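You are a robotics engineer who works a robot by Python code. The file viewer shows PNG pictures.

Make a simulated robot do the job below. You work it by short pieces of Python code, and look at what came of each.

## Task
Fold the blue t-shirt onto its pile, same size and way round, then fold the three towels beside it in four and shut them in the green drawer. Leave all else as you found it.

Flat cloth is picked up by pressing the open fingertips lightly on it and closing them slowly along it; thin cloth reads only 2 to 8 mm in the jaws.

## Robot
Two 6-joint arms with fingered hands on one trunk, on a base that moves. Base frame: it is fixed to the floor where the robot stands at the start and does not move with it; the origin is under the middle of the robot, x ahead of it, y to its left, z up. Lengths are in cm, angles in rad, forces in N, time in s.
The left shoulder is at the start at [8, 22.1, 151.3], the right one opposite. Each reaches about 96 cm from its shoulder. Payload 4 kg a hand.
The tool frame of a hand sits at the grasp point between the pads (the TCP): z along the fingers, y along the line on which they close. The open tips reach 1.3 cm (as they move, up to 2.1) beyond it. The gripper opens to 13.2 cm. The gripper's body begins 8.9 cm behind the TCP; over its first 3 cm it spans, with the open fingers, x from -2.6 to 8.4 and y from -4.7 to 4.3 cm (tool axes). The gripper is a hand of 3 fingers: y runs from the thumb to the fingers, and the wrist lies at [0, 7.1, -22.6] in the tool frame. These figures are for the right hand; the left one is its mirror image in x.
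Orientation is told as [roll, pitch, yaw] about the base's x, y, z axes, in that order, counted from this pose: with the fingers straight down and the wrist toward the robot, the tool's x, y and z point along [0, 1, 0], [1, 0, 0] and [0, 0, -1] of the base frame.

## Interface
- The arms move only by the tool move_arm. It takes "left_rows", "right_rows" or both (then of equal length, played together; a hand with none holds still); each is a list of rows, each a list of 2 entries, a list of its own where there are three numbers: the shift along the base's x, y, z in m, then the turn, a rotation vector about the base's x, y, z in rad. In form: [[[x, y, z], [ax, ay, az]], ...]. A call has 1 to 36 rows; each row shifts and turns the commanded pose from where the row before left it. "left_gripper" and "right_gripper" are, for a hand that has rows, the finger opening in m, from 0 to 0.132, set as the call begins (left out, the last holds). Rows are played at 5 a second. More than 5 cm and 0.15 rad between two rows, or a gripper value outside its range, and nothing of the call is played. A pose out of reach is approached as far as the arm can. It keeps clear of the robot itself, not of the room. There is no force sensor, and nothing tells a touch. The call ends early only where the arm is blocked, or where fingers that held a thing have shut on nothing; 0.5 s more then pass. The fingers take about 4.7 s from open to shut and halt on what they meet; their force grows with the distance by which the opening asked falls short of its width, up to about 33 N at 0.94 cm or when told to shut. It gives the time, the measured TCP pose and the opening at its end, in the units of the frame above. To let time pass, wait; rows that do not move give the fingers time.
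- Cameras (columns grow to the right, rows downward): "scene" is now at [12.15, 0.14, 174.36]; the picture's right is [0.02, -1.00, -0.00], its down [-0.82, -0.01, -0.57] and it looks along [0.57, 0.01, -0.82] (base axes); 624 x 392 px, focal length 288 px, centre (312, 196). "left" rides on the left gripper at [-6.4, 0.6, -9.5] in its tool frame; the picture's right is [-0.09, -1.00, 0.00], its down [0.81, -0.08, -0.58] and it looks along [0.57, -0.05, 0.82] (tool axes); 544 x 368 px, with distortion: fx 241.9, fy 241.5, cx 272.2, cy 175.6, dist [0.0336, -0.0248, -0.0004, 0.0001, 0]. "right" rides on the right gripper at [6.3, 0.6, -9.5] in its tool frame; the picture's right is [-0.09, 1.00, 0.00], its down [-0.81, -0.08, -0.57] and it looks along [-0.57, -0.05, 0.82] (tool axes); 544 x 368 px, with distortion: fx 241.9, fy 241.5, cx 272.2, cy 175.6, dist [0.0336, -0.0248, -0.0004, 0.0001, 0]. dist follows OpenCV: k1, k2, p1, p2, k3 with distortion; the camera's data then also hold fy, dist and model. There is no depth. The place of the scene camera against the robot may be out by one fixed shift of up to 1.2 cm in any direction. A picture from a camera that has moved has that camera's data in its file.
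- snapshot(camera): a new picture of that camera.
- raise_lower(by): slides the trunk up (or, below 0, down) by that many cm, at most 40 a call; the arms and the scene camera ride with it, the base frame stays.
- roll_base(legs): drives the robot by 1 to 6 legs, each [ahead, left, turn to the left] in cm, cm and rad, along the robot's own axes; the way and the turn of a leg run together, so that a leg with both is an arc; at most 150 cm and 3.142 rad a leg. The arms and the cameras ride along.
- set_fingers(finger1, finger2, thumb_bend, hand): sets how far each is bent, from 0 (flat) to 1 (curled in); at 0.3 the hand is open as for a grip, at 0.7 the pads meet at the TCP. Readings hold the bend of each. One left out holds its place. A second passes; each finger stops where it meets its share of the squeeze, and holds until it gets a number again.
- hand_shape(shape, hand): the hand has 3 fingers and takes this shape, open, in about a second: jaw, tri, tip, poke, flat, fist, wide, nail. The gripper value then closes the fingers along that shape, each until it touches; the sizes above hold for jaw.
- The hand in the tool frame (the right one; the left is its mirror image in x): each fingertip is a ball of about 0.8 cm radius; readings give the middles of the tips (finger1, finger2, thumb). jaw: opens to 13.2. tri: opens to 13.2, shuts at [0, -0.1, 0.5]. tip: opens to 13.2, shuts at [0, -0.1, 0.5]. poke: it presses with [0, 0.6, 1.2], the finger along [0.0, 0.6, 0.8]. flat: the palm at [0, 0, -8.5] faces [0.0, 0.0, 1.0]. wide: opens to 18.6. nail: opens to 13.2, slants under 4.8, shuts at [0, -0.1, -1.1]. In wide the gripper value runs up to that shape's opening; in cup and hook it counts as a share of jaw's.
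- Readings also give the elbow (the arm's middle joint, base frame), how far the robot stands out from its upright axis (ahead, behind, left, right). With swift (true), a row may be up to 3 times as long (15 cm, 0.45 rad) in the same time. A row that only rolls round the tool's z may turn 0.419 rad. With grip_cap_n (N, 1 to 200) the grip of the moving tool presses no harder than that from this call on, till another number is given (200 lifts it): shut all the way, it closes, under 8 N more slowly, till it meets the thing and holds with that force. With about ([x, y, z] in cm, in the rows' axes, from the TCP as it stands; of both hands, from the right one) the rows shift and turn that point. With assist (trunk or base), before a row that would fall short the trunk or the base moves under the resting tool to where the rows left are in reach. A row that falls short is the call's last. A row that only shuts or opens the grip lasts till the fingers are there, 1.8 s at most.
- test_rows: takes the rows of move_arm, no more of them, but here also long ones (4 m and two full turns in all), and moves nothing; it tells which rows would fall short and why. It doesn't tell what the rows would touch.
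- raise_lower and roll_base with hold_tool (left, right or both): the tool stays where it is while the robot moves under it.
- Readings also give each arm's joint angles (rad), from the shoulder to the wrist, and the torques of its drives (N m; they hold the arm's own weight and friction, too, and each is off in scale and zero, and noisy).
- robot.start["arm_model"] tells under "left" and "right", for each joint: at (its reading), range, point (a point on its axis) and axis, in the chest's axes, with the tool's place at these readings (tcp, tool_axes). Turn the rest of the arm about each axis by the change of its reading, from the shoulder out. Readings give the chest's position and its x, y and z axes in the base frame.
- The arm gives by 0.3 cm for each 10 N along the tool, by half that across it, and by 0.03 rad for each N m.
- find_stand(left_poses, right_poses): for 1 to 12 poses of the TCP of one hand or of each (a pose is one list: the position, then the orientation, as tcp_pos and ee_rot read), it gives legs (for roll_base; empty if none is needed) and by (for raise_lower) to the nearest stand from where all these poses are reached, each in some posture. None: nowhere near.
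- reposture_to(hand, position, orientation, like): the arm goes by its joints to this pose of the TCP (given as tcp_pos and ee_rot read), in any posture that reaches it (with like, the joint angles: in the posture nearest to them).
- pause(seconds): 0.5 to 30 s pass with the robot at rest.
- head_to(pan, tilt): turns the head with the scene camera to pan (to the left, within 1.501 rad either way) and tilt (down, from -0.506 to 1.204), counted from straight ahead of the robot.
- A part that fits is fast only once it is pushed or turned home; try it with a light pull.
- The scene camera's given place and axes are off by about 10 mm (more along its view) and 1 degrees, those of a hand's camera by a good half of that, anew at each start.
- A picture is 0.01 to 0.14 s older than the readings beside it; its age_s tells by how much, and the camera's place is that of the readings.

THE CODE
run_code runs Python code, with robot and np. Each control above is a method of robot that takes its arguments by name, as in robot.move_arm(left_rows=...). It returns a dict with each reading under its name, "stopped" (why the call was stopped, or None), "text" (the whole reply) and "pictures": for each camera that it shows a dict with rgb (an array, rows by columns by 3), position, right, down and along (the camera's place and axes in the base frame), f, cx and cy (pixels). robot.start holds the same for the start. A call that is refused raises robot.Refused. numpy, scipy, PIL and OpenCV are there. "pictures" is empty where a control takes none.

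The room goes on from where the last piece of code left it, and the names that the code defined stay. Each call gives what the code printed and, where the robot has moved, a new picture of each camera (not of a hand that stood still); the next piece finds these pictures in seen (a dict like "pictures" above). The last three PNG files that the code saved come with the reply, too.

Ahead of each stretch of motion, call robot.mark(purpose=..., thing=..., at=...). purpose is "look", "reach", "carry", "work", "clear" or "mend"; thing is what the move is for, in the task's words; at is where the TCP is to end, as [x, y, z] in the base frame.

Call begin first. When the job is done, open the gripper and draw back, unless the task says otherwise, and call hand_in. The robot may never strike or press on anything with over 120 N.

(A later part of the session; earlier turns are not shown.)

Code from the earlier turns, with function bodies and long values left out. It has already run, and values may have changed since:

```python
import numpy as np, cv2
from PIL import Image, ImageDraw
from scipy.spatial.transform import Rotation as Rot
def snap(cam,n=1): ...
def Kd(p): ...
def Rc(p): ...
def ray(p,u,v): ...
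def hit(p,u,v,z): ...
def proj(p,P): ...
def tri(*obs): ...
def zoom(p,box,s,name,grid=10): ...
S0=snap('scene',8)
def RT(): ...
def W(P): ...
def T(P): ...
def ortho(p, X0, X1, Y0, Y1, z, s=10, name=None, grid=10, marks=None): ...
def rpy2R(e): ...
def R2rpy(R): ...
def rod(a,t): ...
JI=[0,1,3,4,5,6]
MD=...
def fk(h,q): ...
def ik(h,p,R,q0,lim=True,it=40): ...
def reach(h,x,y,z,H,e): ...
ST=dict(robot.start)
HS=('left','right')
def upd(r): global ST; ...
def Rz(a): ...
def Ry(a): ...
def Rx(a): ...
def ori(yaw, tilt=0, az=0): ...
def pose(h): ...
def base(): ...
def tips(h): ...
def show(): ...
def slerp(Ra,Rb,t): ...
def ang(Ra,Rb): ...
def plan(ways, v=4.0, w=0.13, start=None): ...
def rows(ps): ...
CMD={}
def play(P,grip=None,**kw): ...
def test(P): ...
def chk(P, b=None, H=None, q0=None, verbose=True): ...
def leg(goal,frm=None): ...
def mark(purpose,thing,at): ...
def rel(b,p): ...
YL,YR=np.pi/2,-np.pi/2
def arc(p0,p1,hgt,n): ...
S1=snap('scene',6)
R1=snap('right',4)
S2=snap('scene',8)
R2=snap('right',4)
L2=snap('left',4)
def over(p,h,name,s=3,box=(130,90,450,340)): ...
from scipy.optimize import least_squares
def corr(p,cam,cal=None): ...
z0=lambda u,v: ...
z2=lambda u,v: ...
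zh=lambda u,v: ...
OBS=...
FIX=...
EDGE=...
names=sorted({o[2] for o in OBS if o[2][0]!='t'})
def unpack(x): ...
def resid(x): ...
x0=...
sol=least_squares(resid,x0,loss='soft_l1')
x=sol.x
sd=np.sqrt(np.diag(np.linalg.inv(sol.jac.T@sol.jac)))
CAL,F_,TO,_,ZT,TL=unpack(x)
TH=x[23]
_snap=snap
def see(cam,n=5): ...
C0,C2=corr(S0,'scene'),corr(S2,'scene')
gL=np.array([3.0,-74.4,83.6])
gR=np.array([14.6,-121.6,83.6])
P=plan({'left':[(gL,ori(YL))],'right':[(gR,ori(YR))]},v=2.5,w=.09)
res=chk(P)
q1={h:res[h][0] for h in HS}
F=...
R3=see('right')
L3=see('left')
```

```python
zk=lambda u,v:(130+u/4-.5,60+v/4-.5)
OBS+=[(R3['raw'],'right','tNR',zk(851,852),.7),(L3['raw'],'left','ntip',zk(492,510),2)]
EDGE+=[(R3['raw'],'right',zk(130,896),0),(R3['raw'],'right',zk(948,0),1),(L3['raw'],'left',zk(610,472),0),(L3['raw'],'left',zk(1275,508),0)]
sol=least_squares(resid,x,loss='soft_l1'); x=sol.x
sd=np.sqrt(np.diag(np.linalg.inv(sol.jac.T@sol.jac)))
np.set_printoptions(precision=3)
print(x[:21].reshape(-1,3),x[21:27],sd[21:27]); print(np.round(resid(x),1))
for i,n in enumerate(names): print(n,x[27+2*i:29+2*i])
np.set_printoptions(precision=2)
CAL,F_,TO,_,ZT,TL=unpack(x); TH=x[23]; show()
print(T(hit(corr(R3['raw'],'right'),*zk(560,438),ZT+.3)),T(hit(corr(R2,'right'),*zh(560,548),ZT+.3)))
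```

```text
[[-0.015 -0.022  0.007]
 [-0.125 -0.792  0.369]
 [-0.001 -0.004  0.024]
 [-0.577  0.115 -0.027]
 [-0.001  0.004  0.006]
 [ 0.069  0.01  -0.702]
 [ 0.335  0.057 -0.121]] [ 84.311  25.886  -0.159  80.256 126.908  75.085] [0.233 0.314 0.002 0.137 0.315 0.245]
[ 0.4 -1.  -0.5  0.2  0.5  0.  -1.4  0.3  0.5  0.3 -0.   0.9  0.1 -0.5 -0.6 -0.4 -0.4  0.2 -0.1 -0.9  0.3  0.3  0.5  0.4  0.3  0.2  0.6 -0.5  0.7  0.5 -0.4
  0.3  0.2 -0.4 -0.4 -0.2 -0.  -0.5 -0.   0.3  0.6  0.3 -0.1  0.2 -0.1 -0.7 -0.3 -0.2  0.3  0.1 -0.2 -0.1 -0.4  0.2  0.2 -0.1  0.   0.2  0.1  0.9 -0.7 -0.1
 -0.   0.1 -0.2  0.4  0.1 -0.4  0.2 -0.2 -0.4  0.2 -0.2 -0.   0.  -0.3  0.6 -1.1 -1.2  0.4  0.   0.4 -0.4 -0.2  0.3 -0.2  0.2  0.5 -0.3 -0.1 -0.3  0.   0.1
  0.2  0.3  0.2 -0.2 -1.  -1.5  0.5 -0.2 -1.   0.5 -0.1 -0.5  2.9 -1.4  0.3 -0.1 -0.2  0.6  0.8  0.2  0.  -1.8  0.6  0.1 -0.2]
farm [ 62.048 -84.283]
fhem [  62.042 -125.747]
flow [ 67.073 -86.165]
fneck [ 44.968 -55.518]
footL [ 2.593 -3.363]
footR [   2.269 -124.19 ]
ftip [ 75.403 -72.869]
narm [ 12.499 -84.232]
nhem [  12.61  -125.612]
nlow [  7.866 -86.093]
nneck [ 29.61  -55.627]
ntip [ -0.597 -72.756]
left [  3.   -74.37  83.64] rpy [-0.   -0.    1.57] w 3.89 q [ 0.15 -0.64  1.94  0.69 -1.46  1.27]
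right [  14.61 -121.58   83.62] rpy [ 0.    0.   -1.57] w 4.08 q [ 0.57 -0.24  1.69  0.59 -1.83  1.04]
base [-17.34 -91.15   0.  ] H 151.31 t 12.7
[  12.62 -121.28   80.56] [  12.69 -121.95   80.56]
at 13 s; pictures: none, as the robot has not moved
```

```python
def jac_force(h,tau0):
    q=np.array(ST[h+'_joint angles'])[JI]; p,R,pts,axs=fk(h,q); J=np.cross(axs,p-pts)/100
    d=(np.array(ST[h+'_joint torques'])-tau0)[JI]; return -np.linalg.lstsq(J,d,rcond=None)[0]
tau0={h:np.array(ST[h+'_joint torques']) for h in HS}
gL=np.array([3.6,-74.3,0]); gR=np.array([14.9,-121.6,0])
for z in (82.0,81.6):
    P=plan({'left':[(gL+[0,0,z],ori(YL))],'right':[(gR+[0,0,z],ori(YR))]},v=.6,start=CMD); play(P)
    for h in HS: print(z,h,pose(h)[0],tips(h)[:,2],ST[h+'_width'],ST[h+'_joint torques'],jac_force(h,tau0[h]))
```

```text
82.0 left [  3.62 -74.32  82.03] [81.58 81.52 81.62] 3.89 [0.19, -2.88, -0.04, 5.56, 0.51, -0.1, 0.08] [-1.08  1.8   1.4 ]
82.0 right [  14.93 -121.64   82.03] [81.55 81.54 81.59] 4.08 [-0.47, 3.85, 0.75, 5.9, 0.27, -0.33, 0.22] [ 1.2   0.59 -0.64]
81.6 left [  3.61 -74.26  81.68] [81.23 81.17 81.27] 3.91 [0.79, -4.37, -0.08, 5.16, 0.23, -0.3, 0.08] [ 1.44 -0.47  0.21]
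81.6 right [  14.91 -121.6    81.64] [81.16 81.15 81.2 ] 4.08 [-0.4, 3.11, 0.9, 5.47, 0.08, -0.39, 0.28] [2.06 0.65 0.22]
at 15 s; pictures: scene, right, left
```

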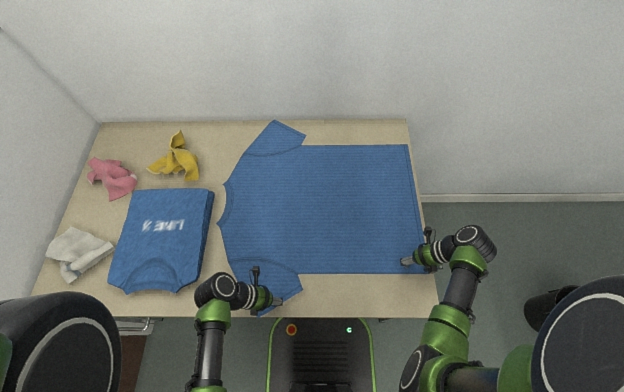

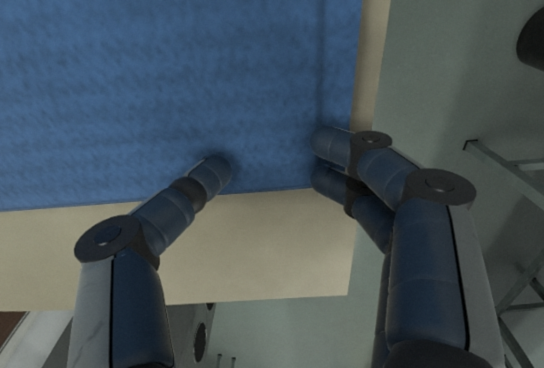

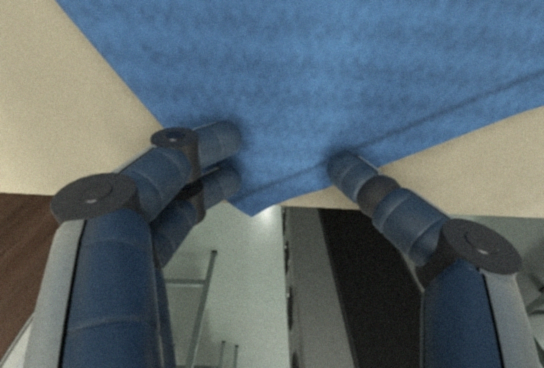

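```python
for z in (81.3,):
    P=plan({'left':[(gL+[0,0,z],ori(YL))],'right':[(gR+[0,0,z],ori(YR))]},v=.6,start=CMD); play(P)
    for h in HS: print(z,h,pose(h)[0],tips(h)[:,2],ST[h+'_width'],ST[h+'_fingertips'],ST[h+'_joint torques'],jac_force(h,tau0[h]))
```

```text
81.3 left [  3.63 -74.28  81.61] [81.16 81.09 81.21] 4.01 [[-1.26, 2.82, 0.46], [1.17, 2.83, 0.51], [0.0, -2.93, 0.4]] [0.9, -4.36, -0.08, 3.69, -0.15, -0.03, 0.04] [ 0.45 -0.67  6.18]
81.3 right [  14.94 -121.58   81.61] [81.13 81.11 81.18] 3.94 [[1.23, 2.84, 0.48], [-1.2, 2.72, 0.49], [0.08, -2.88, 0.44]] [0.0, 2.34, 0.85, 3.35, -0.41, 0.02, 0.21] [1.02 2.1  8.57]
at 16 s; pictures: scene
```

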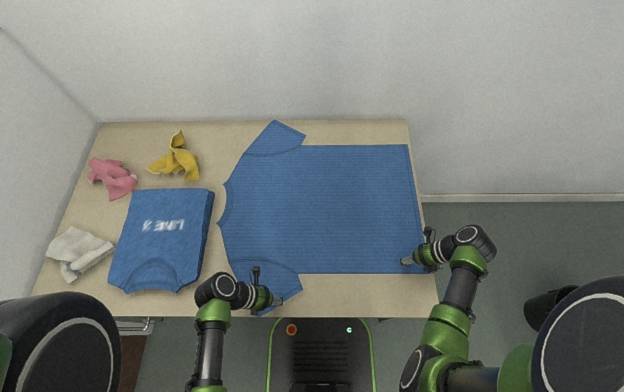

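```python
ZC=81.6
def line(h,d,n,R=None):
    p,Ra=CMD[h]; return [(p+np.array(d,float)*i/n,Ra if R is None else slerp(Ra,R,i/n)) for i in range(n+1)]
def hold(ps,n): return ps+[ps[-1]]*n
mark('reach','blue t-shirt',[3.6,-74.3,81.6])
play({'left':hold(line('left',[0,0,0],7),2),'right':hold(line('right',[0,1.8,0],7),2)},{'left':0,'right':0}); show()
for h in HS: print(ST[h+'_fingertips'],ST[h+'_bend'],jac_force(h,tau0[h]))
```

```text
left [  3.67 -74.24  81.66] rpy [-0.01  0.    1.57] w 0.0 q [ 0.15 -0.61  1.86  0.7  -1.43  1.24]
right [  14.96 -119.8    81.64] rpy [ 0.    0.   -1.57] w 0.0 q [ 0.51 -0.24  1.63  0.61 -1.74  1.06]
base [-17.34 -91.15   0.  ] H 151.31 t 18.3
[[-1.18, 0.53, 0.63], [1.16, 0.52, 0.45], [0.04, -1.12, 0.42]] [0.71, 0.71, 0.69] [-0.41  1.5   8.96]
[[1.29, 0.56, 0.43], [-1.2, 0.62, 0.63], [-0.03, -0.92, 0.52]] [0.71, 0.71, 0.7] [ 2.14 -0.11  7.86]
at 19 s; pictures: scene, right, left
```

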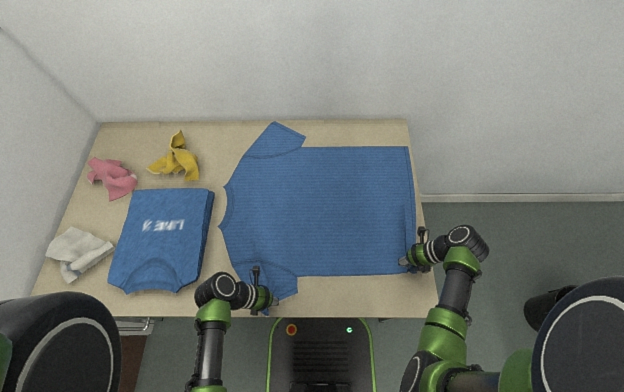

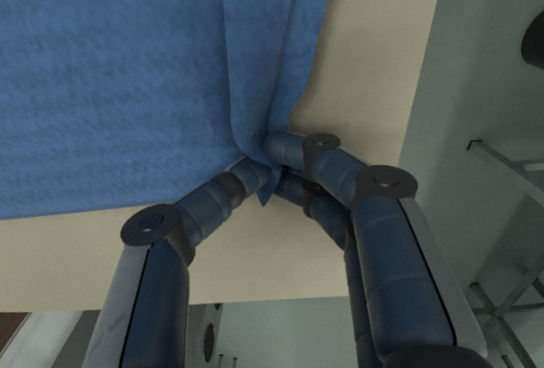

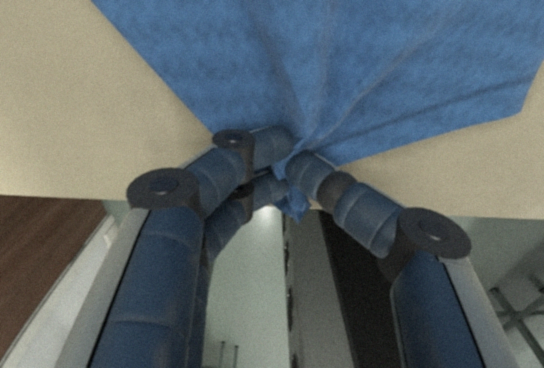

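```python
C=see('scene',6); ortho(C,-5,80,-132,-45,ZT+.2,13,'a.png',5)
R4=see('right');L4=see('left')
Image.fromarray(np.hstack([L4['rgb'][60:260,180:380],R4['rgb'][60:260,180:380]])).resize((1600,800),Image.BICUBIC).save('b.png')
```

```text
at 19 s; pictures: a.png, b.png
```

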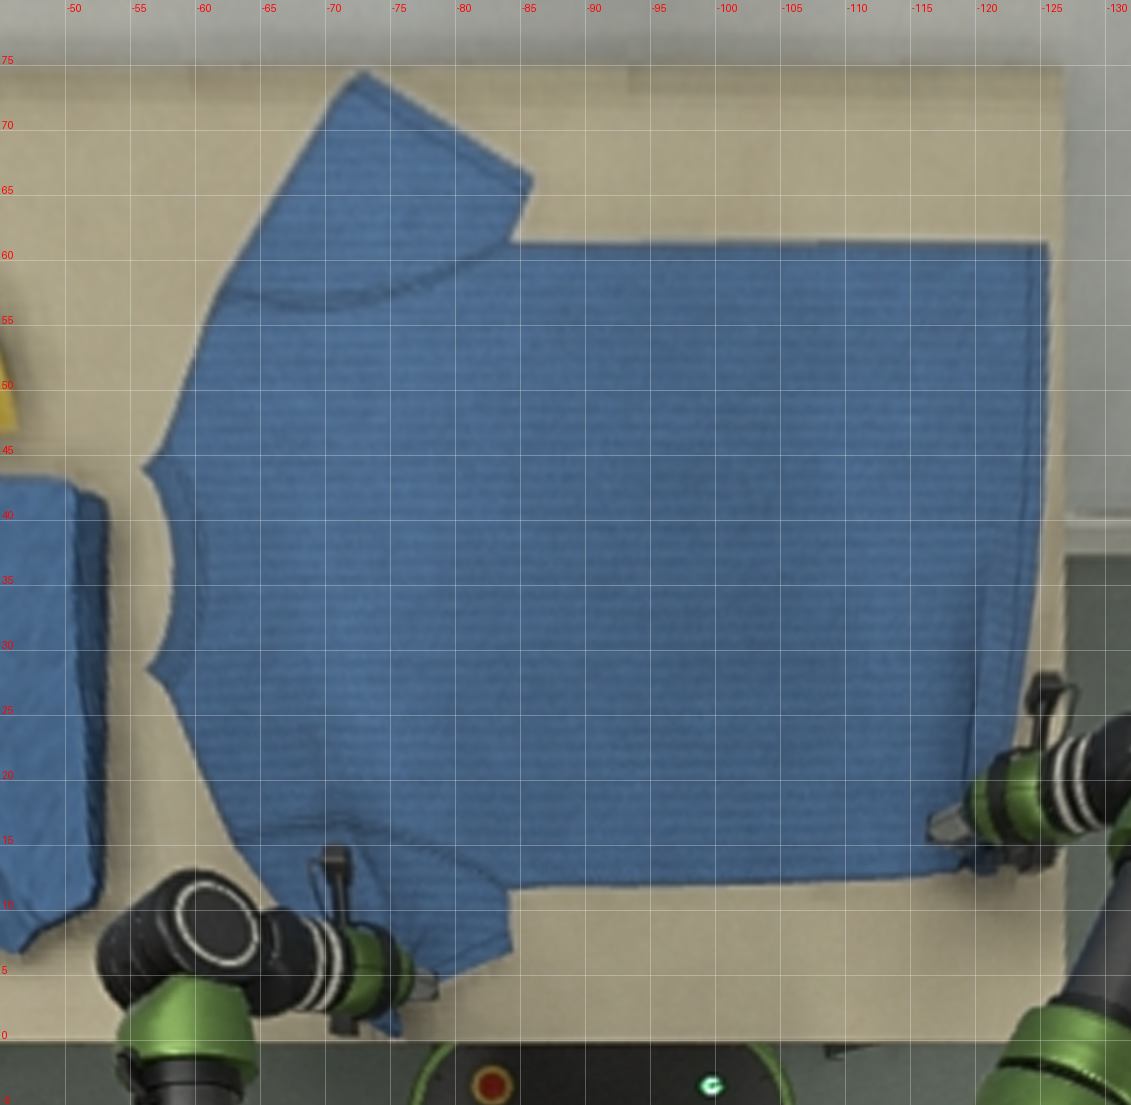

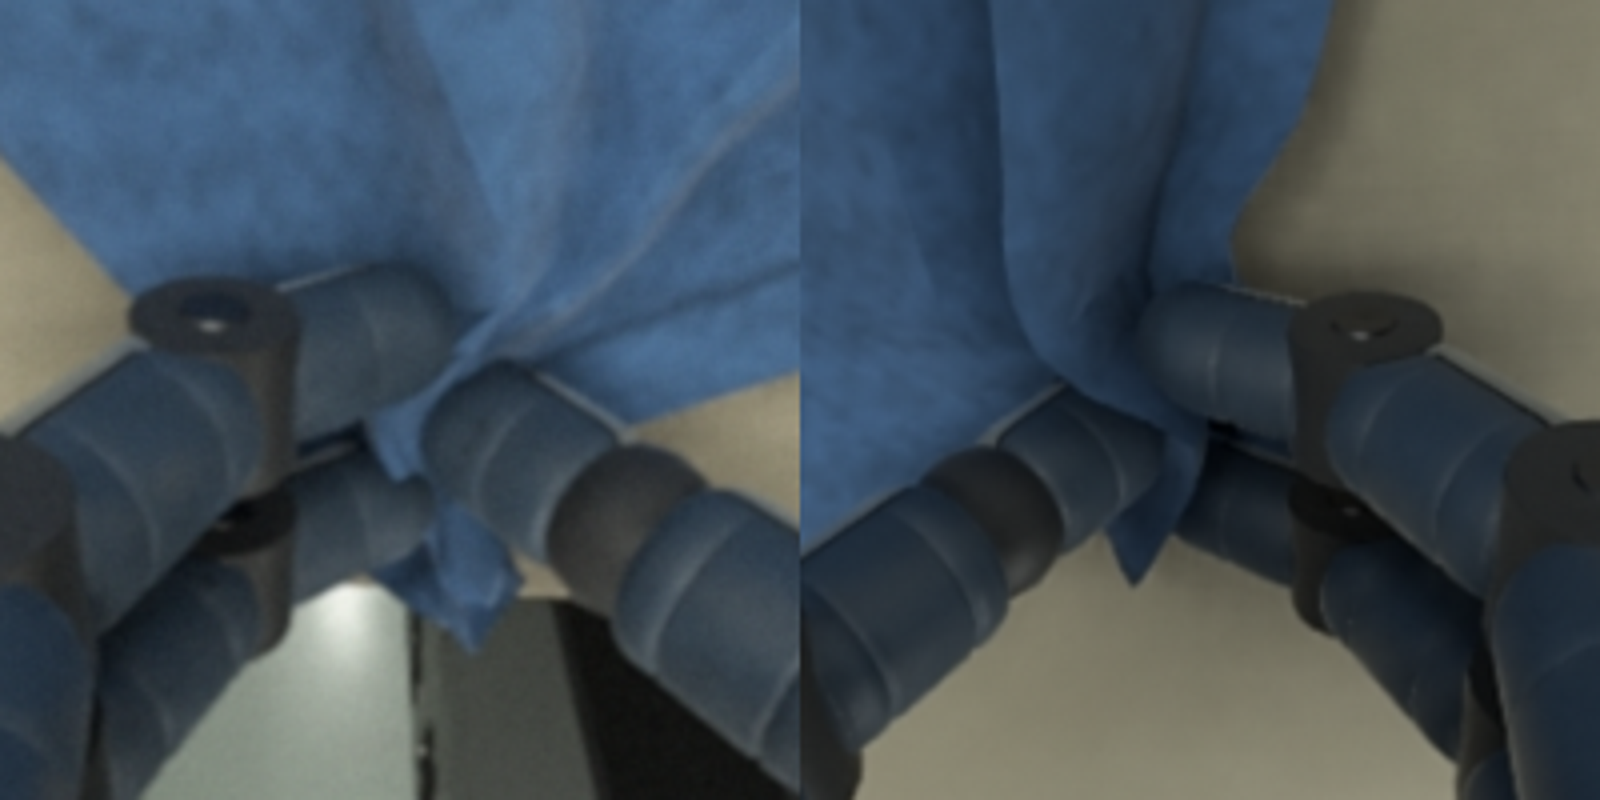

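```python
n=18
def arcposes(p0,p1,hgt,Ra,Rb,n,lead=1.0):
    return [(p,slerp(Ra,Rb,min(1,lead*i/n))) for i,p in enumerate(arc(p0,p1,hgt,n))]
P={'left':arcposes(CMD['left'][0],[40.5,-74.3,83.6],14.5,ori(YL),ori(YL,.25),n),'right':arcposes(CMD['right'][0],[29.8,-119.8,83.2],5.5,ori(YR),ori(YR,-.1),n)}
res=chk(P); assert max(res[h][1] for h in HS)<.2
mark('work','blue t-shirt',[41.5,-74.3,82.3])
play(P); show()
C=see('scene',6); ortho(C,-5,80,-132,-45,ZT+.2,13,'a.png',5)
```

```text
left err 0.01 margin 0.29 maxstep 0.11 elbow z 114 bad [] q end [ 0.04  0.2   1.19  0.75 -1.27  1.25]
  right err 0.02 margin 0.14 maxstep 0.05 elbow z 114 bad [] q end [ 0.33  0.17  1.23  0.63 -1.72  1.28]
left [ 40.5  -74.32  83.65] rpy [-0.26  0.    1.57] w 0.0 q [ 0.04  0.2   1.2   0.75 -1.28  1.25]
right [  29.9  -119.8    83.22] rpy [-0.1   0.   -1.57] w 0.0 q [ 0.32  0.17  1.24  0.64 -1.71  1.28]
base [-17.34 -91.15   0.  ] H 151.31 t 23.8
at 24 s; pictures: scene, right, left, a.png
```

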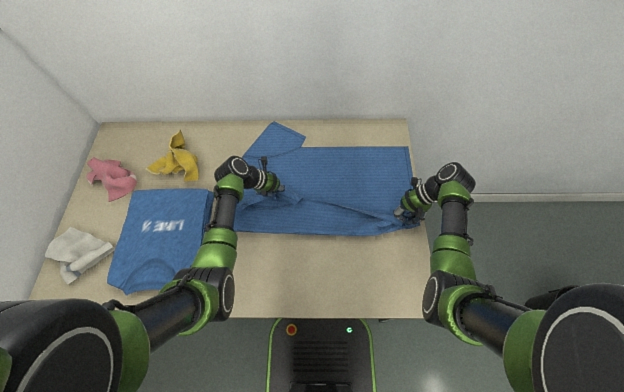

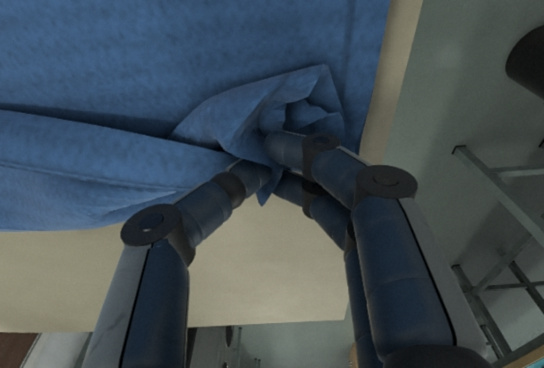

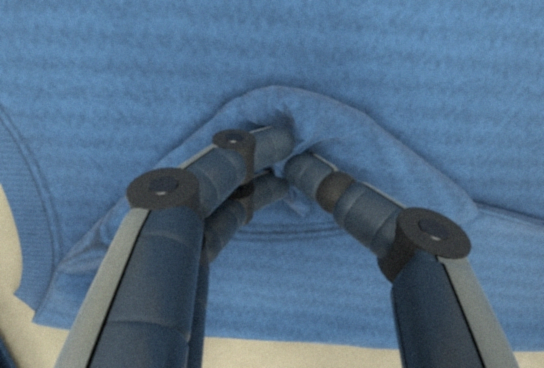

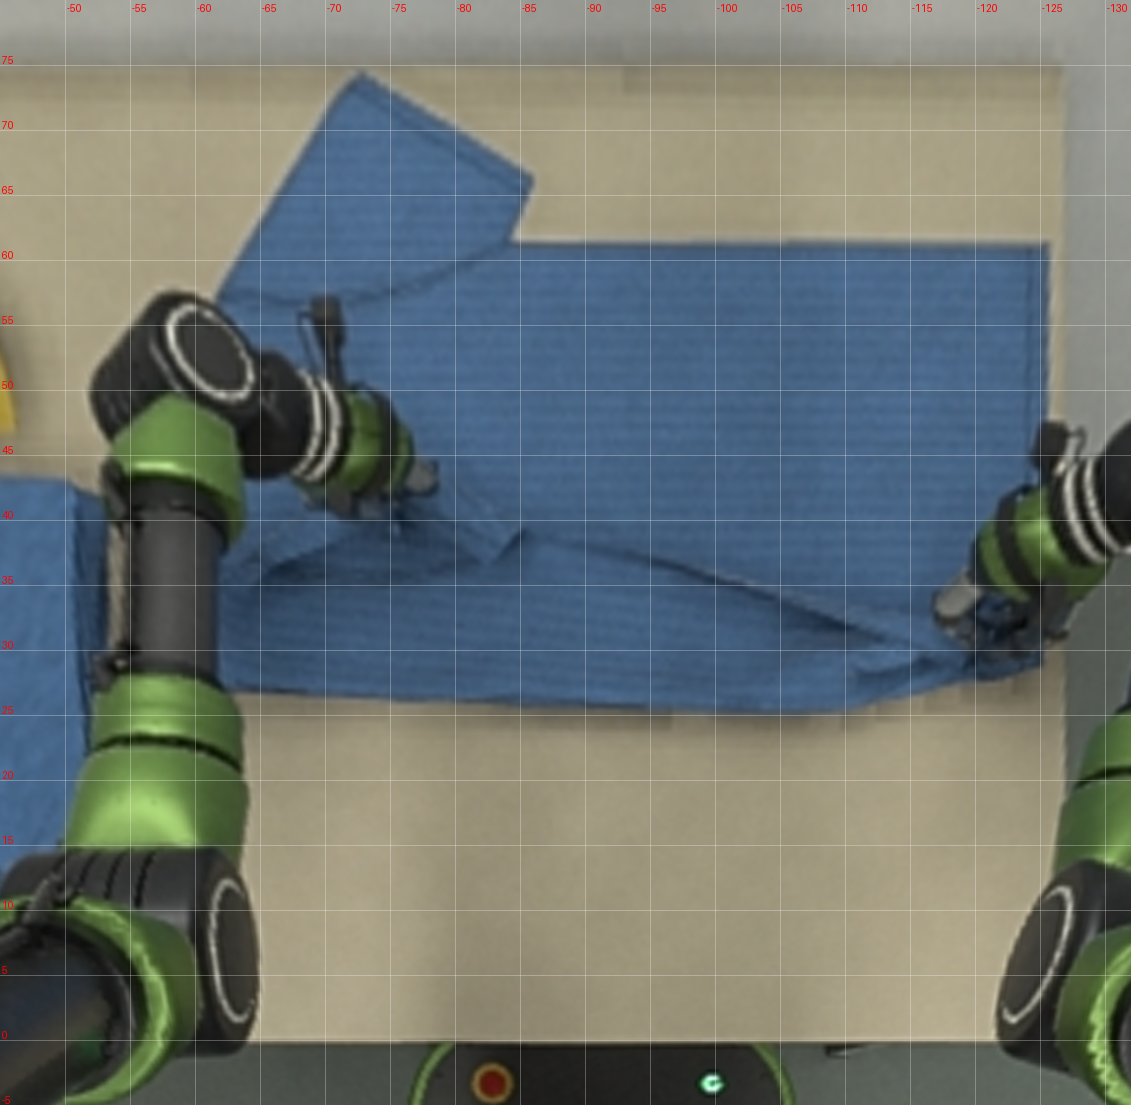

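```python
qPi={'left':[.3,0,1.5,.1,-.6,2.7],'right':[.3,0,1.5,.1,-.6,2.7]}
for bx,by,H,yl,t1 in ((-17.3,-91,151,2.6,-.1),(-25,-94,145,2.9,-.2),(-25,-94,140,2.9,-.4),(-22,-94,142,2.8,-.4),(-22,-91,142,2.6,-.4)):
    F={'left':arcposes([3,-74,81.6],[42,-74,82.5],17,ori(yl),ori(yl,t1),18),'right':arcposes([15,-123,81.6],[31,-123,82.5],8,ori(-np.pi),ori(-np.pi,-.6),18)}
    print(bx,by,H,yl,t1); chk(F,[bx,by,0],H,qPi)
print('far')
for bx,by,H,yl in ((-5,-93,132,2.9),(-8,-93,130,2.9),(-3,-93,135,2.8),(-10,-93,126,2.8)):
    F={'left':arcposes([71,-74,81.6],[30,-74,82.5],18,ori(yl),ori(yl,.6),18),'right':arcposes([59,-123,81.6],[42,-123,82.5],8,ori(-3.1),ori(-3.1,.6),18)}
    print(bx,by,H,yl); chk(F,[bx,by,0],H,qPi)
```

```text
-17.3 -91 151 2.6 -0.1
  left err 0.01 margin 0.25 maxstep 0.14 elbow z 113 bad [] q end [-0.03  0.3   1.06  0.42 -0.88  2.46]
  right err 0.01 margin 0.07 maxstep 0.12 elbow z 113 bad [] q end [ 0.21  0.33  1.01  0.02 -1.24  2.93]
-25 -94 145 2.9 -0.2
  left err 0.01 margin 0.04 maxstep 0.17 elbow z 107 bad [] q end [-0.01  0.57  0.83  0.19 -0.92  2.85]
  right err 0.28 margin 0.00 maxstep 0.13 elbow z 107 bad [16, 17, 18] q end [ 0.13  0.52  0.88  0.01 -1.31  3.  ]
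-25 -94 140 2.9 -0.4
  left err 0.02 margin 0.00 maxstep 0.21 elbow z 102 bad [] q end [-0.01  0.73  0.68  0.17 -1.14  2.89]
  right err 0.34 margin 0.00 maxstep 0.10 elbow z 102 bad [15, 16, 17, 18] q end [ 0.13  0.49  1.09  0.01 -1.48  3.  ]
-22 -94 142 2.8 -0.4
  left err 0.01 margin 0.09 maxstep 0.18 elbow z 104 bad [] q end [ 0.    0.62  0.83  0.24 -1.19  2.78]
  right err 0.15 margin 0.00 maxstep 0.09 elbow z 104 bad [] q end [ 0.13  0.39  1.17  0.01 -1.47  3.  ]
-22 -91 142 2.6 -0.4
  left err 0.01 margin 0.11 maxstep 0.19 elbow z 104 bad [] q end [-0.02  0.65  0.77  0.36 -1.21  2.6 ]
  right err 0.01 margin 0.05 maxstep 0.10 elbow z 104 bad [] q end [ 0.19  0.41  1.15  0.02 -1.47  2.95]
far
-5 -93 132 2.9
  left err 2.99 margin 0.00 maxstep 0.20 elbow z 94 bad [12, 13, 14, 15, 18] q end [-0.16 -0.84  2.32 -0.02 -0.2   3.  ]
  right err 0.02 margin 0.08 maxstep 0.12 elbow z 94 bad [] q end [ 0.39 -0.44  2.14  0.79 -0.57  2.29]
-8 -93 130 2.9
  left err 2.23 margin 0.00 maxstep 0.20 elbow z 92 bad [13, 14, 15] q end [-0.12 -0.75  2.35  0.11 -0.32  2.88]
  right err 0.00 margin 0.06 maxstep 0.10 elbow z 92 bad [] q end [ 0.34 -0.36  2.14  0.65 -0.61  2.45]
-3 -93 135 2.8
  left err 1.40 margin 0.00 maxstep 0.37 elbow z 97 bad [12, 13, 14] q end [-0.11 -0.87  2.24  0.84 -0.14  2.07]
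  right err 0.01 margin 0.09 maxstep 0.15 elbow z 97 bad [] q end [ 0.42 -0.49  2.08  0.97 -0.54  2.09]
-10 -93 126 2.8
  left err 3.99 margin 0.00 maxstep 0.20 elbow z 88 bad [13, 14, 15, 16] q end [-0.05 -0.68  2.45  0.34 -0.52  2.6 ]
  right err 0.00 margin 0.05 maxstep 0.09 elbow z 88 bad [] q end [ 0.32 -0.29  2.2   0.52 -0.71  2.61]
at 24 s; pictures: none, as the robot has not moved
```

```python
n=16
P={'left':arcposes(CMD['left'][0],[3.6,-74.3,81.9],15,CMD['left'][1],ori(YL),n),'right':arcposes(CMD['right'][0],[14.6,-119.8,81.9],7,CMD['right'][1],ori(YR),n)}
res=chk(P); assert max(res[h][1] for h in HS)<.2
mark('mend','blue t-shirt',[3.6,-74.3,81.9])
play(P)
play({'left':hold(line('left',[0,0,-.2],2),4),'right':line('right',[0,-1.5,-.2],6)},{'left':3,'right':3}); show()
C=see('scene',6); ortho(C,-5,80,-132,-45,ZT+.2,13,'a.png',5)
```

```text
left err 0.00 margin 0.27 maxstep 0.13 elbow z 114 bad [] q end [ 0.14 -0.61  1.87  0.7  -1.42  1.27]
  right err 0.01 margin 0.09 maxstep 0.07 elbow z 114 bad [] q end [ 0.53 -0.25  1.65  0.6  -1.76  1.05]
left [  3.57 -74.29  81.82] rpy [0.   0.   1.57] w 3.07 q [ 0.16 -0.61  1.87  0.7  -1.44  1.25]
right [  14.58 -121.32   81.81] rpy [ 0.    0.   -1.57] w 2.4 q [ 0.56 -0.23  1.63  0.59 -1.78  1.02]
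base [-17.34 -91.15   0.  ] H 151.31 t 29.7
at 30 s; pictures: scene, right, left, a.png
```

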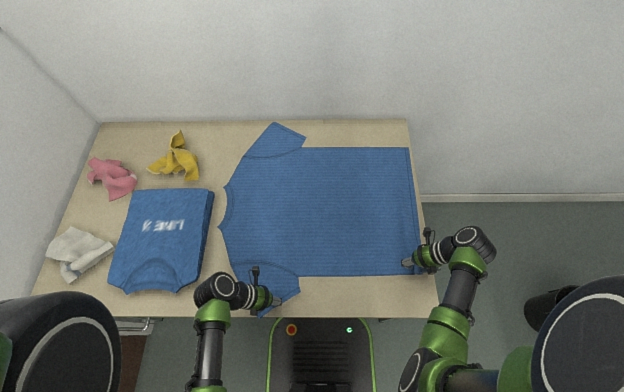

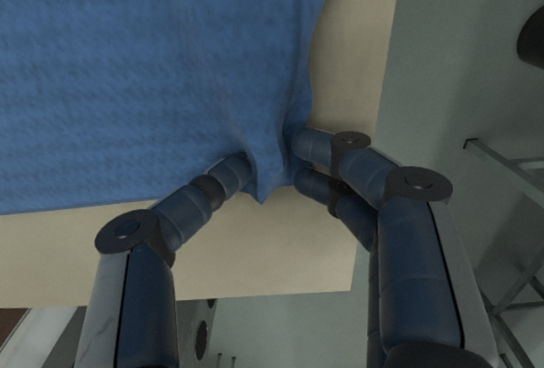

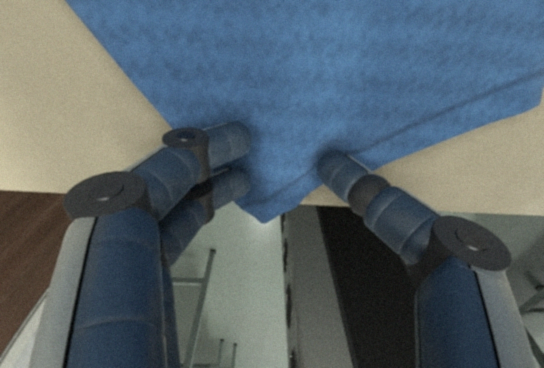

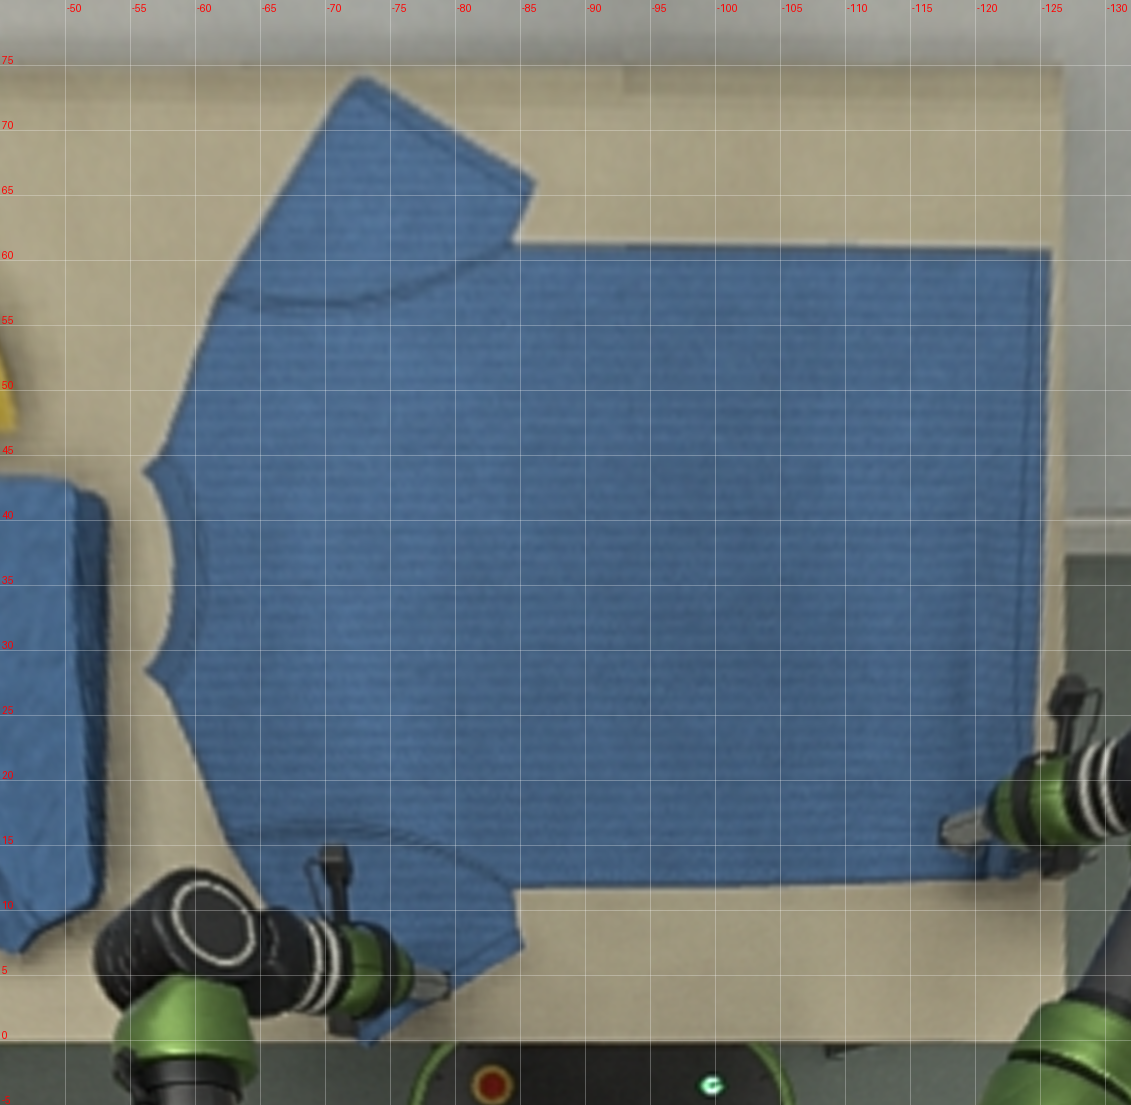

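```python
mark('reach','blue t-shirt',[3.6,-74.2,81.6])
P=plan({'left':[(CMD['left'][0]+[0,0,2.5],ori(YL)),([3.7,-74.2,84],ori(2.7))],'right':[(CMD['right'][0]+[0,0,2.5],ori(YR)),([14.9,-122.8,84],ori(-np.pi+.02))]},v=1.5,w=.145,start=CMD)
res=chk(P); assert max(res[h][1] for h in HS)<.2
play(P); show()
def handview(h,name,half=9,z=None,s=40,marks=None):
    p=see(h); c=pose(h)[0]; ortho(p,c[0]-half,c[0]+half,c[1]-half,c[1]+half,ZT+.15 if z is None else z,s,name,2,marks=list(tips(h)) if marks is None else marks); return p
handview('left','a.png');handview('right','b.png');
```

```text
left err 0.02 margin 0.09 maxstep 0.35 elbow z 118 bad [] q end [-0.32 -0.79  2.    0.16 -0.52  2.91]
  right err 0.01 margin 0.17 maxstep 0.19 elbow z 114 bad [] q end [ 0.53 -0.47  1.87  0.47 -0.83  2.38]
left [  3.58 -74.2   84.15] rpy [-0.    0.    2.49] w 3.07 q [-0.1  -0.78  2.    0.56 -0.68  2.24]
right [  14.82 -122.4    84.16] rpy [ 0.    0.   -2.69] w 3.07 q [ 0.6  -0.42  1.84  0.67 -1.13  1.88]
base [-17.34 -91.15   0.  ] H 151.31 t 32.7
at 33 s; pictures: scene, right, left, a.png, b.png
```

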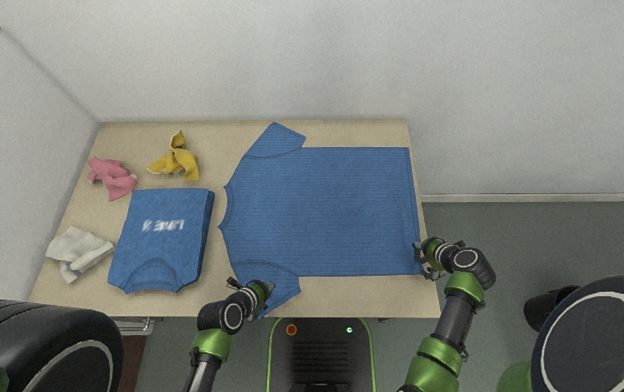

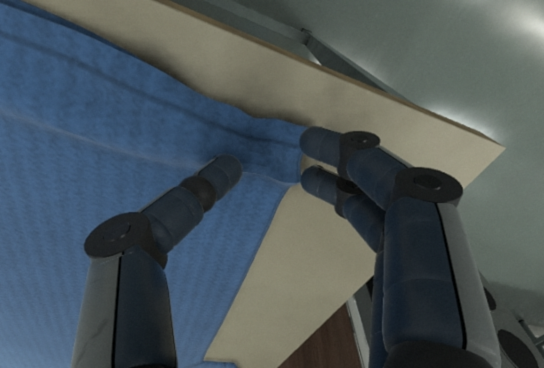

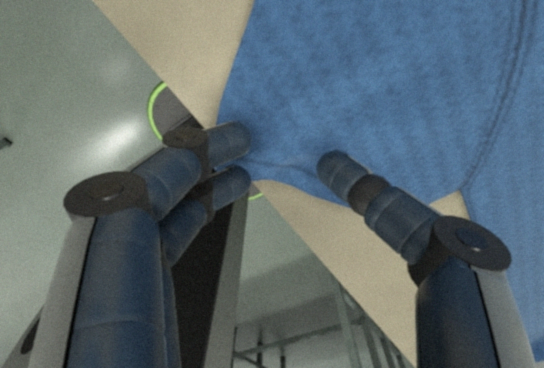

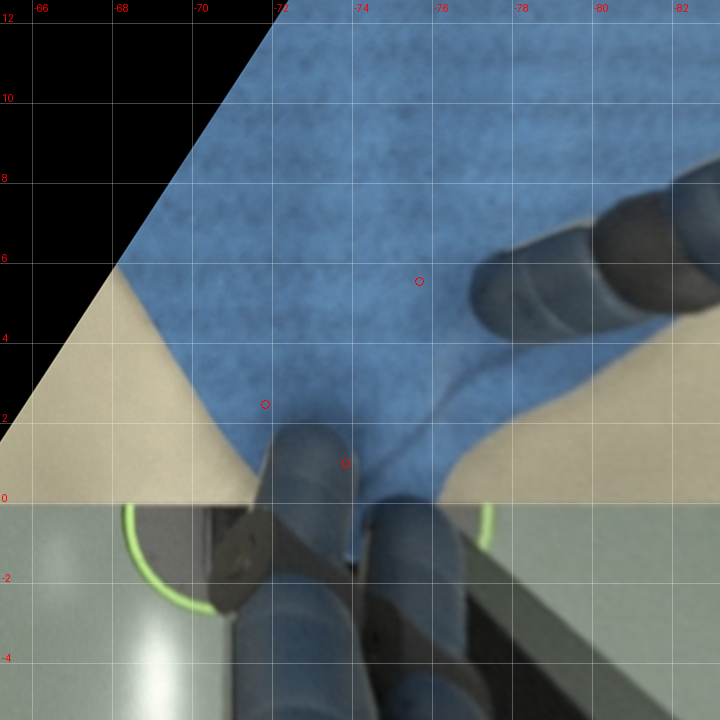

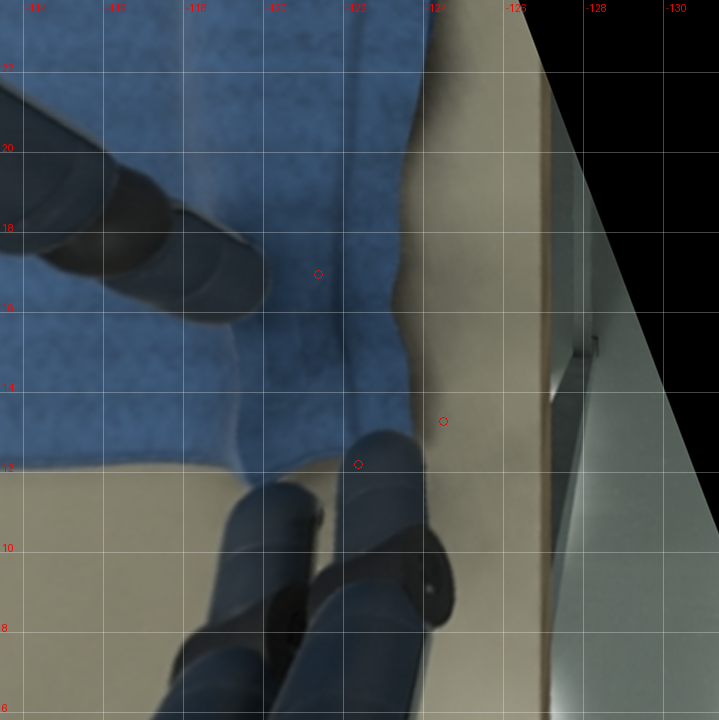

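```python
print(ST['text'])
```

```text
time: 32.7
left_tcp_pos: [76.1, -47.94, 84.15]
left_ee_rot: [-0.004, 0.004, 2.335]
left_width: 3.07
left_shape: tip
left_bend: [0.61, 0.61, 0.61]
left_fingertips: [[-1.22, 2.32, 0.45], [1.27, 2.29, 0.54], [0.02, -2.46, 0.41]]
left_joint angles: [-0.096, -0.775, 0.0, 2.0, 0.564, -0.681, 2.243]
left_joint torques: [0.11, -6.01, -0.06, 6.41, 0.14, 0.36, 0.1]
left_elbow: [41.2, -35.1, 121.9]
right_tcp_pos: [79.57, -97.32, 84.16]
right_ee_rot: [0.002, 0.003, -2.845]
right_width: 3.07
right_shape: tip
right_bend: [0.61, 0.61, 0.6]
right_fingertips: [[1.19, 2.3, 0.51], [-1.19, 2.32, 0.53], [0.0, -2.38, 0.37]]
right_joint angles: [0.6, -0.419, 0.0, 1.841, 0.67, -1.129, 1.883]
right_joint torques: [-0.78, 0.54, 0.79, 6.35, 0.27, 0.15, 0.2]
right_elbow: [48.6, -76.5, 115.5]
right hand out of reach, approached as far as the arm can: row 11 (row 11: the arm would meet the robot's body; short by 0.1 cm and 0.14 rad)
left joints allow a turn about the tool's z of: [2.094, 0.0]
right joints allow a turn about the tool's z of: [0.0, -1.396]
trunk travel left (down, up): [-76.6, 7.4]
robot x, y, heading: [52.76, -61.37, -0.155]
stands out: [38.0, 29.0, 30.0, 41.0]
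chest position: [52.67, -61.55, 151.31]
chest axes: [[0.9877, -0.1564, 0.0], [0.1564, 0.9877, 0.0], [0.0, 0.0, 1.0]]
head pan, tilt: [0.0, 1.1]
at 33 s; pictures: none, as the robot has not moved
```

```python
def upd(r):
    global ST
    if 'left_tcp_pos' in r: ST=r
    if r.get('stopped'): print('STOPPED:',r['stopped'])
    for l in r['text'].split('\n'):
        if any(k in l for k in ('reach','short','block','bump','nothing','slip','back')): print('  !!',l)
    return r
def coldist(e):
    dx=max(e[0]+4.7,-25-e[0],0); dy=max(abs(e[1])-12,0); return np.hypot(dx,dy)
def chk(P,b=None,H=None,q0=None,verbose=True):
    b=base() if b is None else b; H=ST['chest position'][2] if H is None else H; res={}
    for h in P:
        q=np.array(ST[h+'_joint angles'])[JI] if q0 is None else np.array(q0[h]); worst=0;mm=9;dq=0;bad=[];ez=999;cd=99;jm=0
        for i,(p,R) in enumerate(P[h]):
            pc=Rz(-b[2])@(p-np.array([b[0],b[1],H]))-np.array([.2,0,0]); qn,e=ik(h,pc,Rz(-b[2])@R,q,it=100 if i==0 else 40)
            if i: dq=max(dq,np.abs(qn-q).max())
            q=qn; worst=max(worst,e); mg=np.minimum(q-MD[h]['rng'][:,0],MD[h]['rng'][:,1]-q)
            if mg.min()<mm: mm=mg.min(); jm=mg.argmin()+1
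            el=fk(h,q)[2][2]; ez=min(ez,el[2]+H); cd=min(cd,coldist(el))
            if e>.15: bad.append(i)
        res[h]=(q,worst,mm,dq,cd)
        if verbose: print(' ',h,'err %.2f margin %.2f (j%d) maxstep %.2f elbow z %.0f col %.1f'%(worst,mm,jm,dq,ez,cd),'bad',bad,'q end',q)
    return res
chk({h:[pose(h)] for h in HS})
for bx,by,H,yl,t1,t2 in ((-22.5,-91,151.3,2.7,0,-.5),(-22.5,-92,151.3,2.7,.1,-.5),(-23,-92,143,2.8,-.3,-.6),(-24,-92,141,2.8,-.4,-.6)):
    F={'left':arcposes([3.5,-74,81.6],[41,-74,82.5],17,ori(yl),ori(yl,t1),18),'right':arcposes([15,-122,81.6],[31,-122,82.5],8,ori(-3.1),ori(-3.1,t2),18)}
    print(bx,by,H,yl,t1); chk(F,[bx,by,0],H,qPi)
```

```text
left err 0.00 margin 0.38 (j2) maxstep 0.00 elbow z 122 col 13.1 bad [] q end [-0.13 -0.78  2.    0.54 -0.66  2.28]
  right err 0.00 margin 0.73 (j3) maxstep 0.00 elbow z 115 col 4.4 bad [] q end [ 0.61 -0.42  1.84  0.67 -1.13  1.87]
-22.5 -91 151.3 2.7 0
  left err 0.02 margin 0.23 (j6) maxstep 0.16 elbow z 114 col 11.3 bad [] q end [-0.04  0.37  0.92  0.41 -0.68  2.51]
  right err 0.00 margin 0.10 (j6) maxstep 0.13 elbow z 114 col 8.2 bad [] q end [ 0.18  0.44  0.85  0.07 -1.1   2.9 ]
-22.5 -92 151.3 2.7 0.1
  left err 0.01 margin 0.28 (j6) maxstep 0.15 elbow z 114 col 10.7 bad [] q end [-0.02  0.3   1.01  0.47 -0.61  2.42]
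  right err 0.00 margin 0.08 (j6) maxstep 0.13 elbow z 114 col 8.2 bad [] q end [ 0.16  0.43  0.86  0.07 -1.1   2.92]
-23 -92 143 2.8 -0.3
  left err 0.00 margin 0.06 (j6) maxstep 0.15 elbow z 105 col 11.1 bad [] q end [-0.03  0.54  0.93  0.23 -1.11  2.8 ]
  right err 0.00 margin 0.05 (j6) maxstep 0.10 elbow z 105 col 7.4 bad [] q end [ 0.15  0.45  1.06  0.04 -1.42  2.95]
-24 -92 141 2.8 -0.4
  left err 0.01 margin 0.04 (j6) maxstep 0.19 elbow z 103 col 11.2 bad [] q end [-0.03  0.67  0.77  0.23 -1.17  2.82]
  right err 0.00 margin 0.05 (j6) maxstep 0.10 elbow z 103 col 8.1 bad [] q end [ 0.15  0.47  1.08  0.04 -1.46  2.95]
at 33 s; pictures: none, as the robot has not moved
```

```python
upd(robot.roll_base(legs=[[-5.2,0,0]],hold_tool='both')); show()
RL,RR=ori(2.72),ori(-3.1)
gL=np.array([3.3,-74.2,0]); gR=np.array([15.0,-121.9,0])
P=plan({'left':[(gL+[0,0,83],RL),(gL+[0,0,81.35],RL)],'right':[(gR+[0,0,83],RR),(gR+[0,0,81.35],RR)]},v=[1.5,.6],w=.12)
chk(P); test(P)
tau0={h:np.array(ST[h+'_joint torques']) for h in HS}
play(P); show()
for h in HS: print(jac_force(h,tau0[h]))
handview('left','a.png');handview('right','b.png');
```

```text
left [  3.64 -74.22  84.11] rpy [-0.    0.    2.49] w 3.07 q [-0.06 -0.65  1.96  0.54 -0.78  2.26]
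right [  14.88 -122.41   84.1 ] rpy [ 0.    0.   -2.68] w 3.07 q [ 0.49 -0.3   1.76  0.63 -1.09  2.  ]
base [-22.59 -91.75   0.  ] H 151.31 t 34.6
  left err 0.01 margin 0.33 (j6) maxstep 0.13 elbow z 119 col 10.7 bad [] q end [-0.14 -0.64  1.87  0.33 -0.58  2.65]
  right err 0.01 margin 0.43 (j6) maxstep 0.17 elbow z 114 col 7.9 bad [] q end [ 0.36 -0.33  1.69  0.38 -0.74  2.55]
every row is in reach
left fingertips at the last pose, as now bent (base frame): [[74.6, -45.6, 80.8], [73.2, -47.6, 80.8], [77.8, -49.2, 80.9]]
right fingertips at the last pose, as now bent (base frame): [[77.4, -97.8, 80.8], [77.7, -95.4, 80.8], [82.2, -97.2, 80.9]]
left [  3.3  -74.21  81.62] rpy [0.   0.   2.72] w 3.12 q [-0.17 -0.64  1.88  0.3  -0.57  2.69]
right [  14.94 -121.91   81.57] rpy [-0.   0.  -3.1] w 3.12 q [ 0.38 -0.33  1.7   0.39 -0.75  2.52]
base [-22.6  -91.75   0.  ] H 151.33 t 36.5
[-0.81 -0.3   7.34]
[1.57 0.29 2.6 ]
at 37 s; pictures: scene, right, left, a.png, b.png
```

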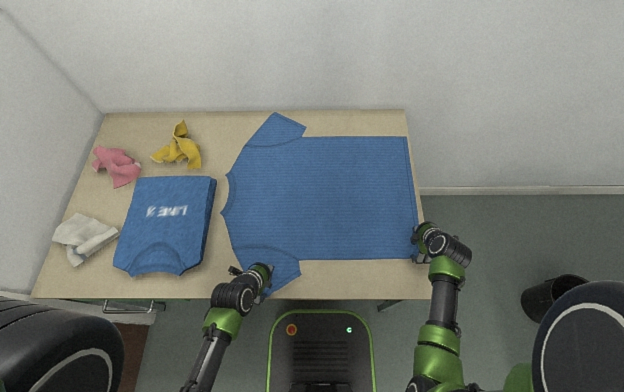

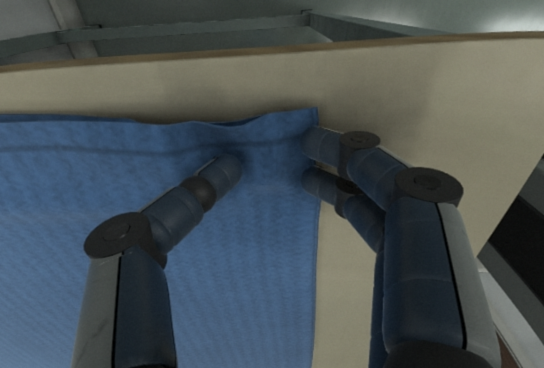

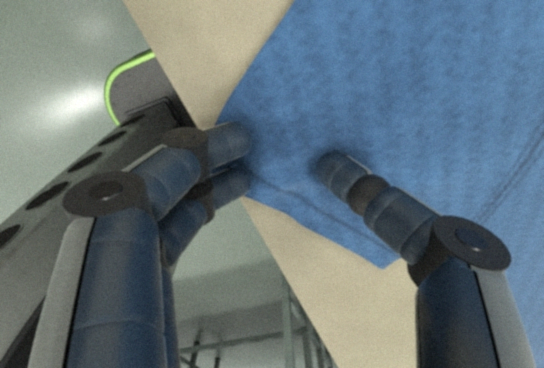

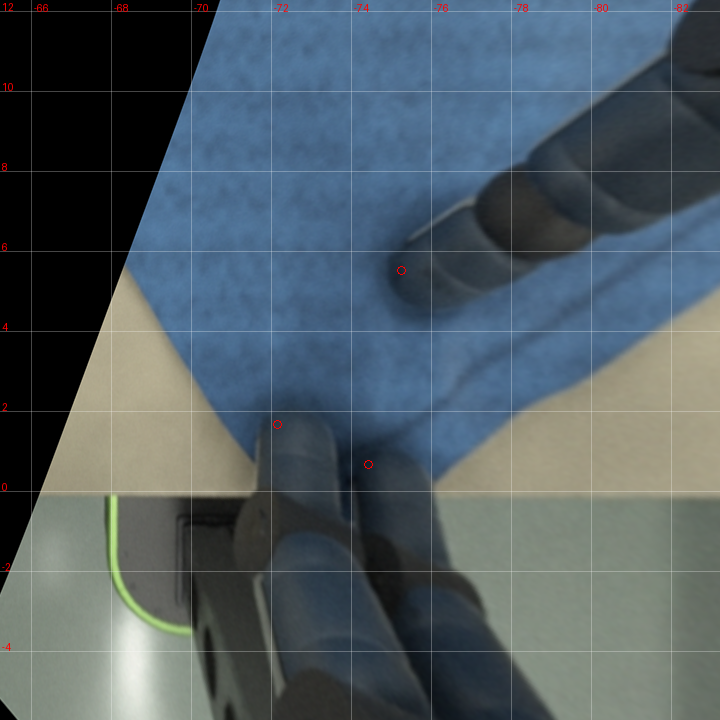

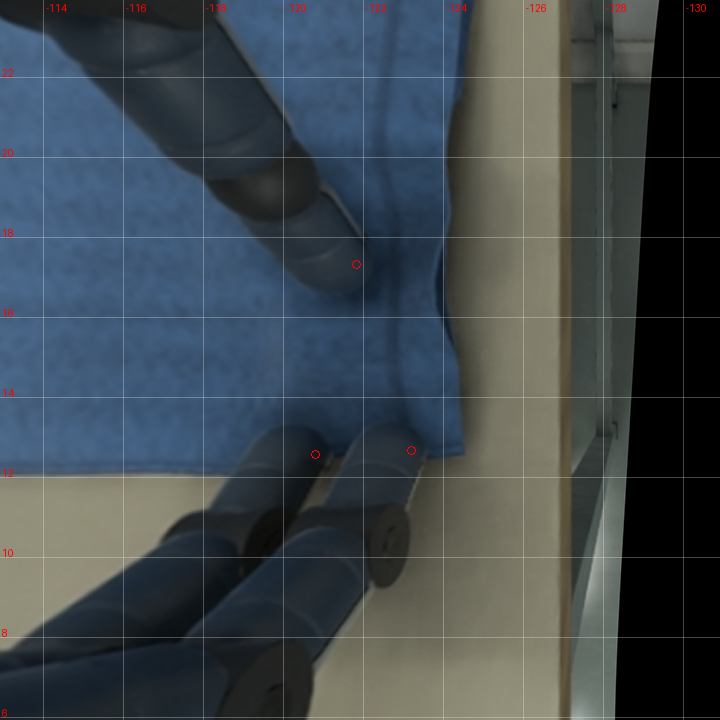

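```python
def pinch(hs,shift=1.5,n=6,extra=2,dz=0):
    # shift>0: the thumb stays put; shift<0: the fingers stay put
    sh=shift if isinstance(shift,dict) else {h:shift for h in hs}
    P={h:hold(line(h,-CMD[h][1][:,1]*np.array([1,1,0])*sh[h]+[0,0,dz],n),extra) for h in hs}
    return play(P,{h:0 for h in hs})
pinch(HS); show()
R4=see('right');L4=see('left')
Image.fromarray(np.hstack([L4['rgb'][60:260,180:380],R4['rgb'][60:260,180:380]])).resize((1600,800),Image.BICUBIC).save('b.png')
C=see('scene',6); ortho(C,-5,80,-132,-45,ZT+.2,13,'a.png',5)
```

```text
left [  4.64 -74.81  81.63] rpy [0.   0.   2.72] w 0.0 q [-0.2  -0.61  1.86  0.26 -0.59  2.75]
right [  16.5  -121.91   81.62] rpy [ 0.    0.01 -3.1 ] w 0.0 q [ 0.35 -0.3   1.68  0.37 -0.75  2.56]
base [-22.6  -91.75   0.  ] H 151.31 t 38.8
at 50 s; pictures: scene, right, left, b.png, a.png
```

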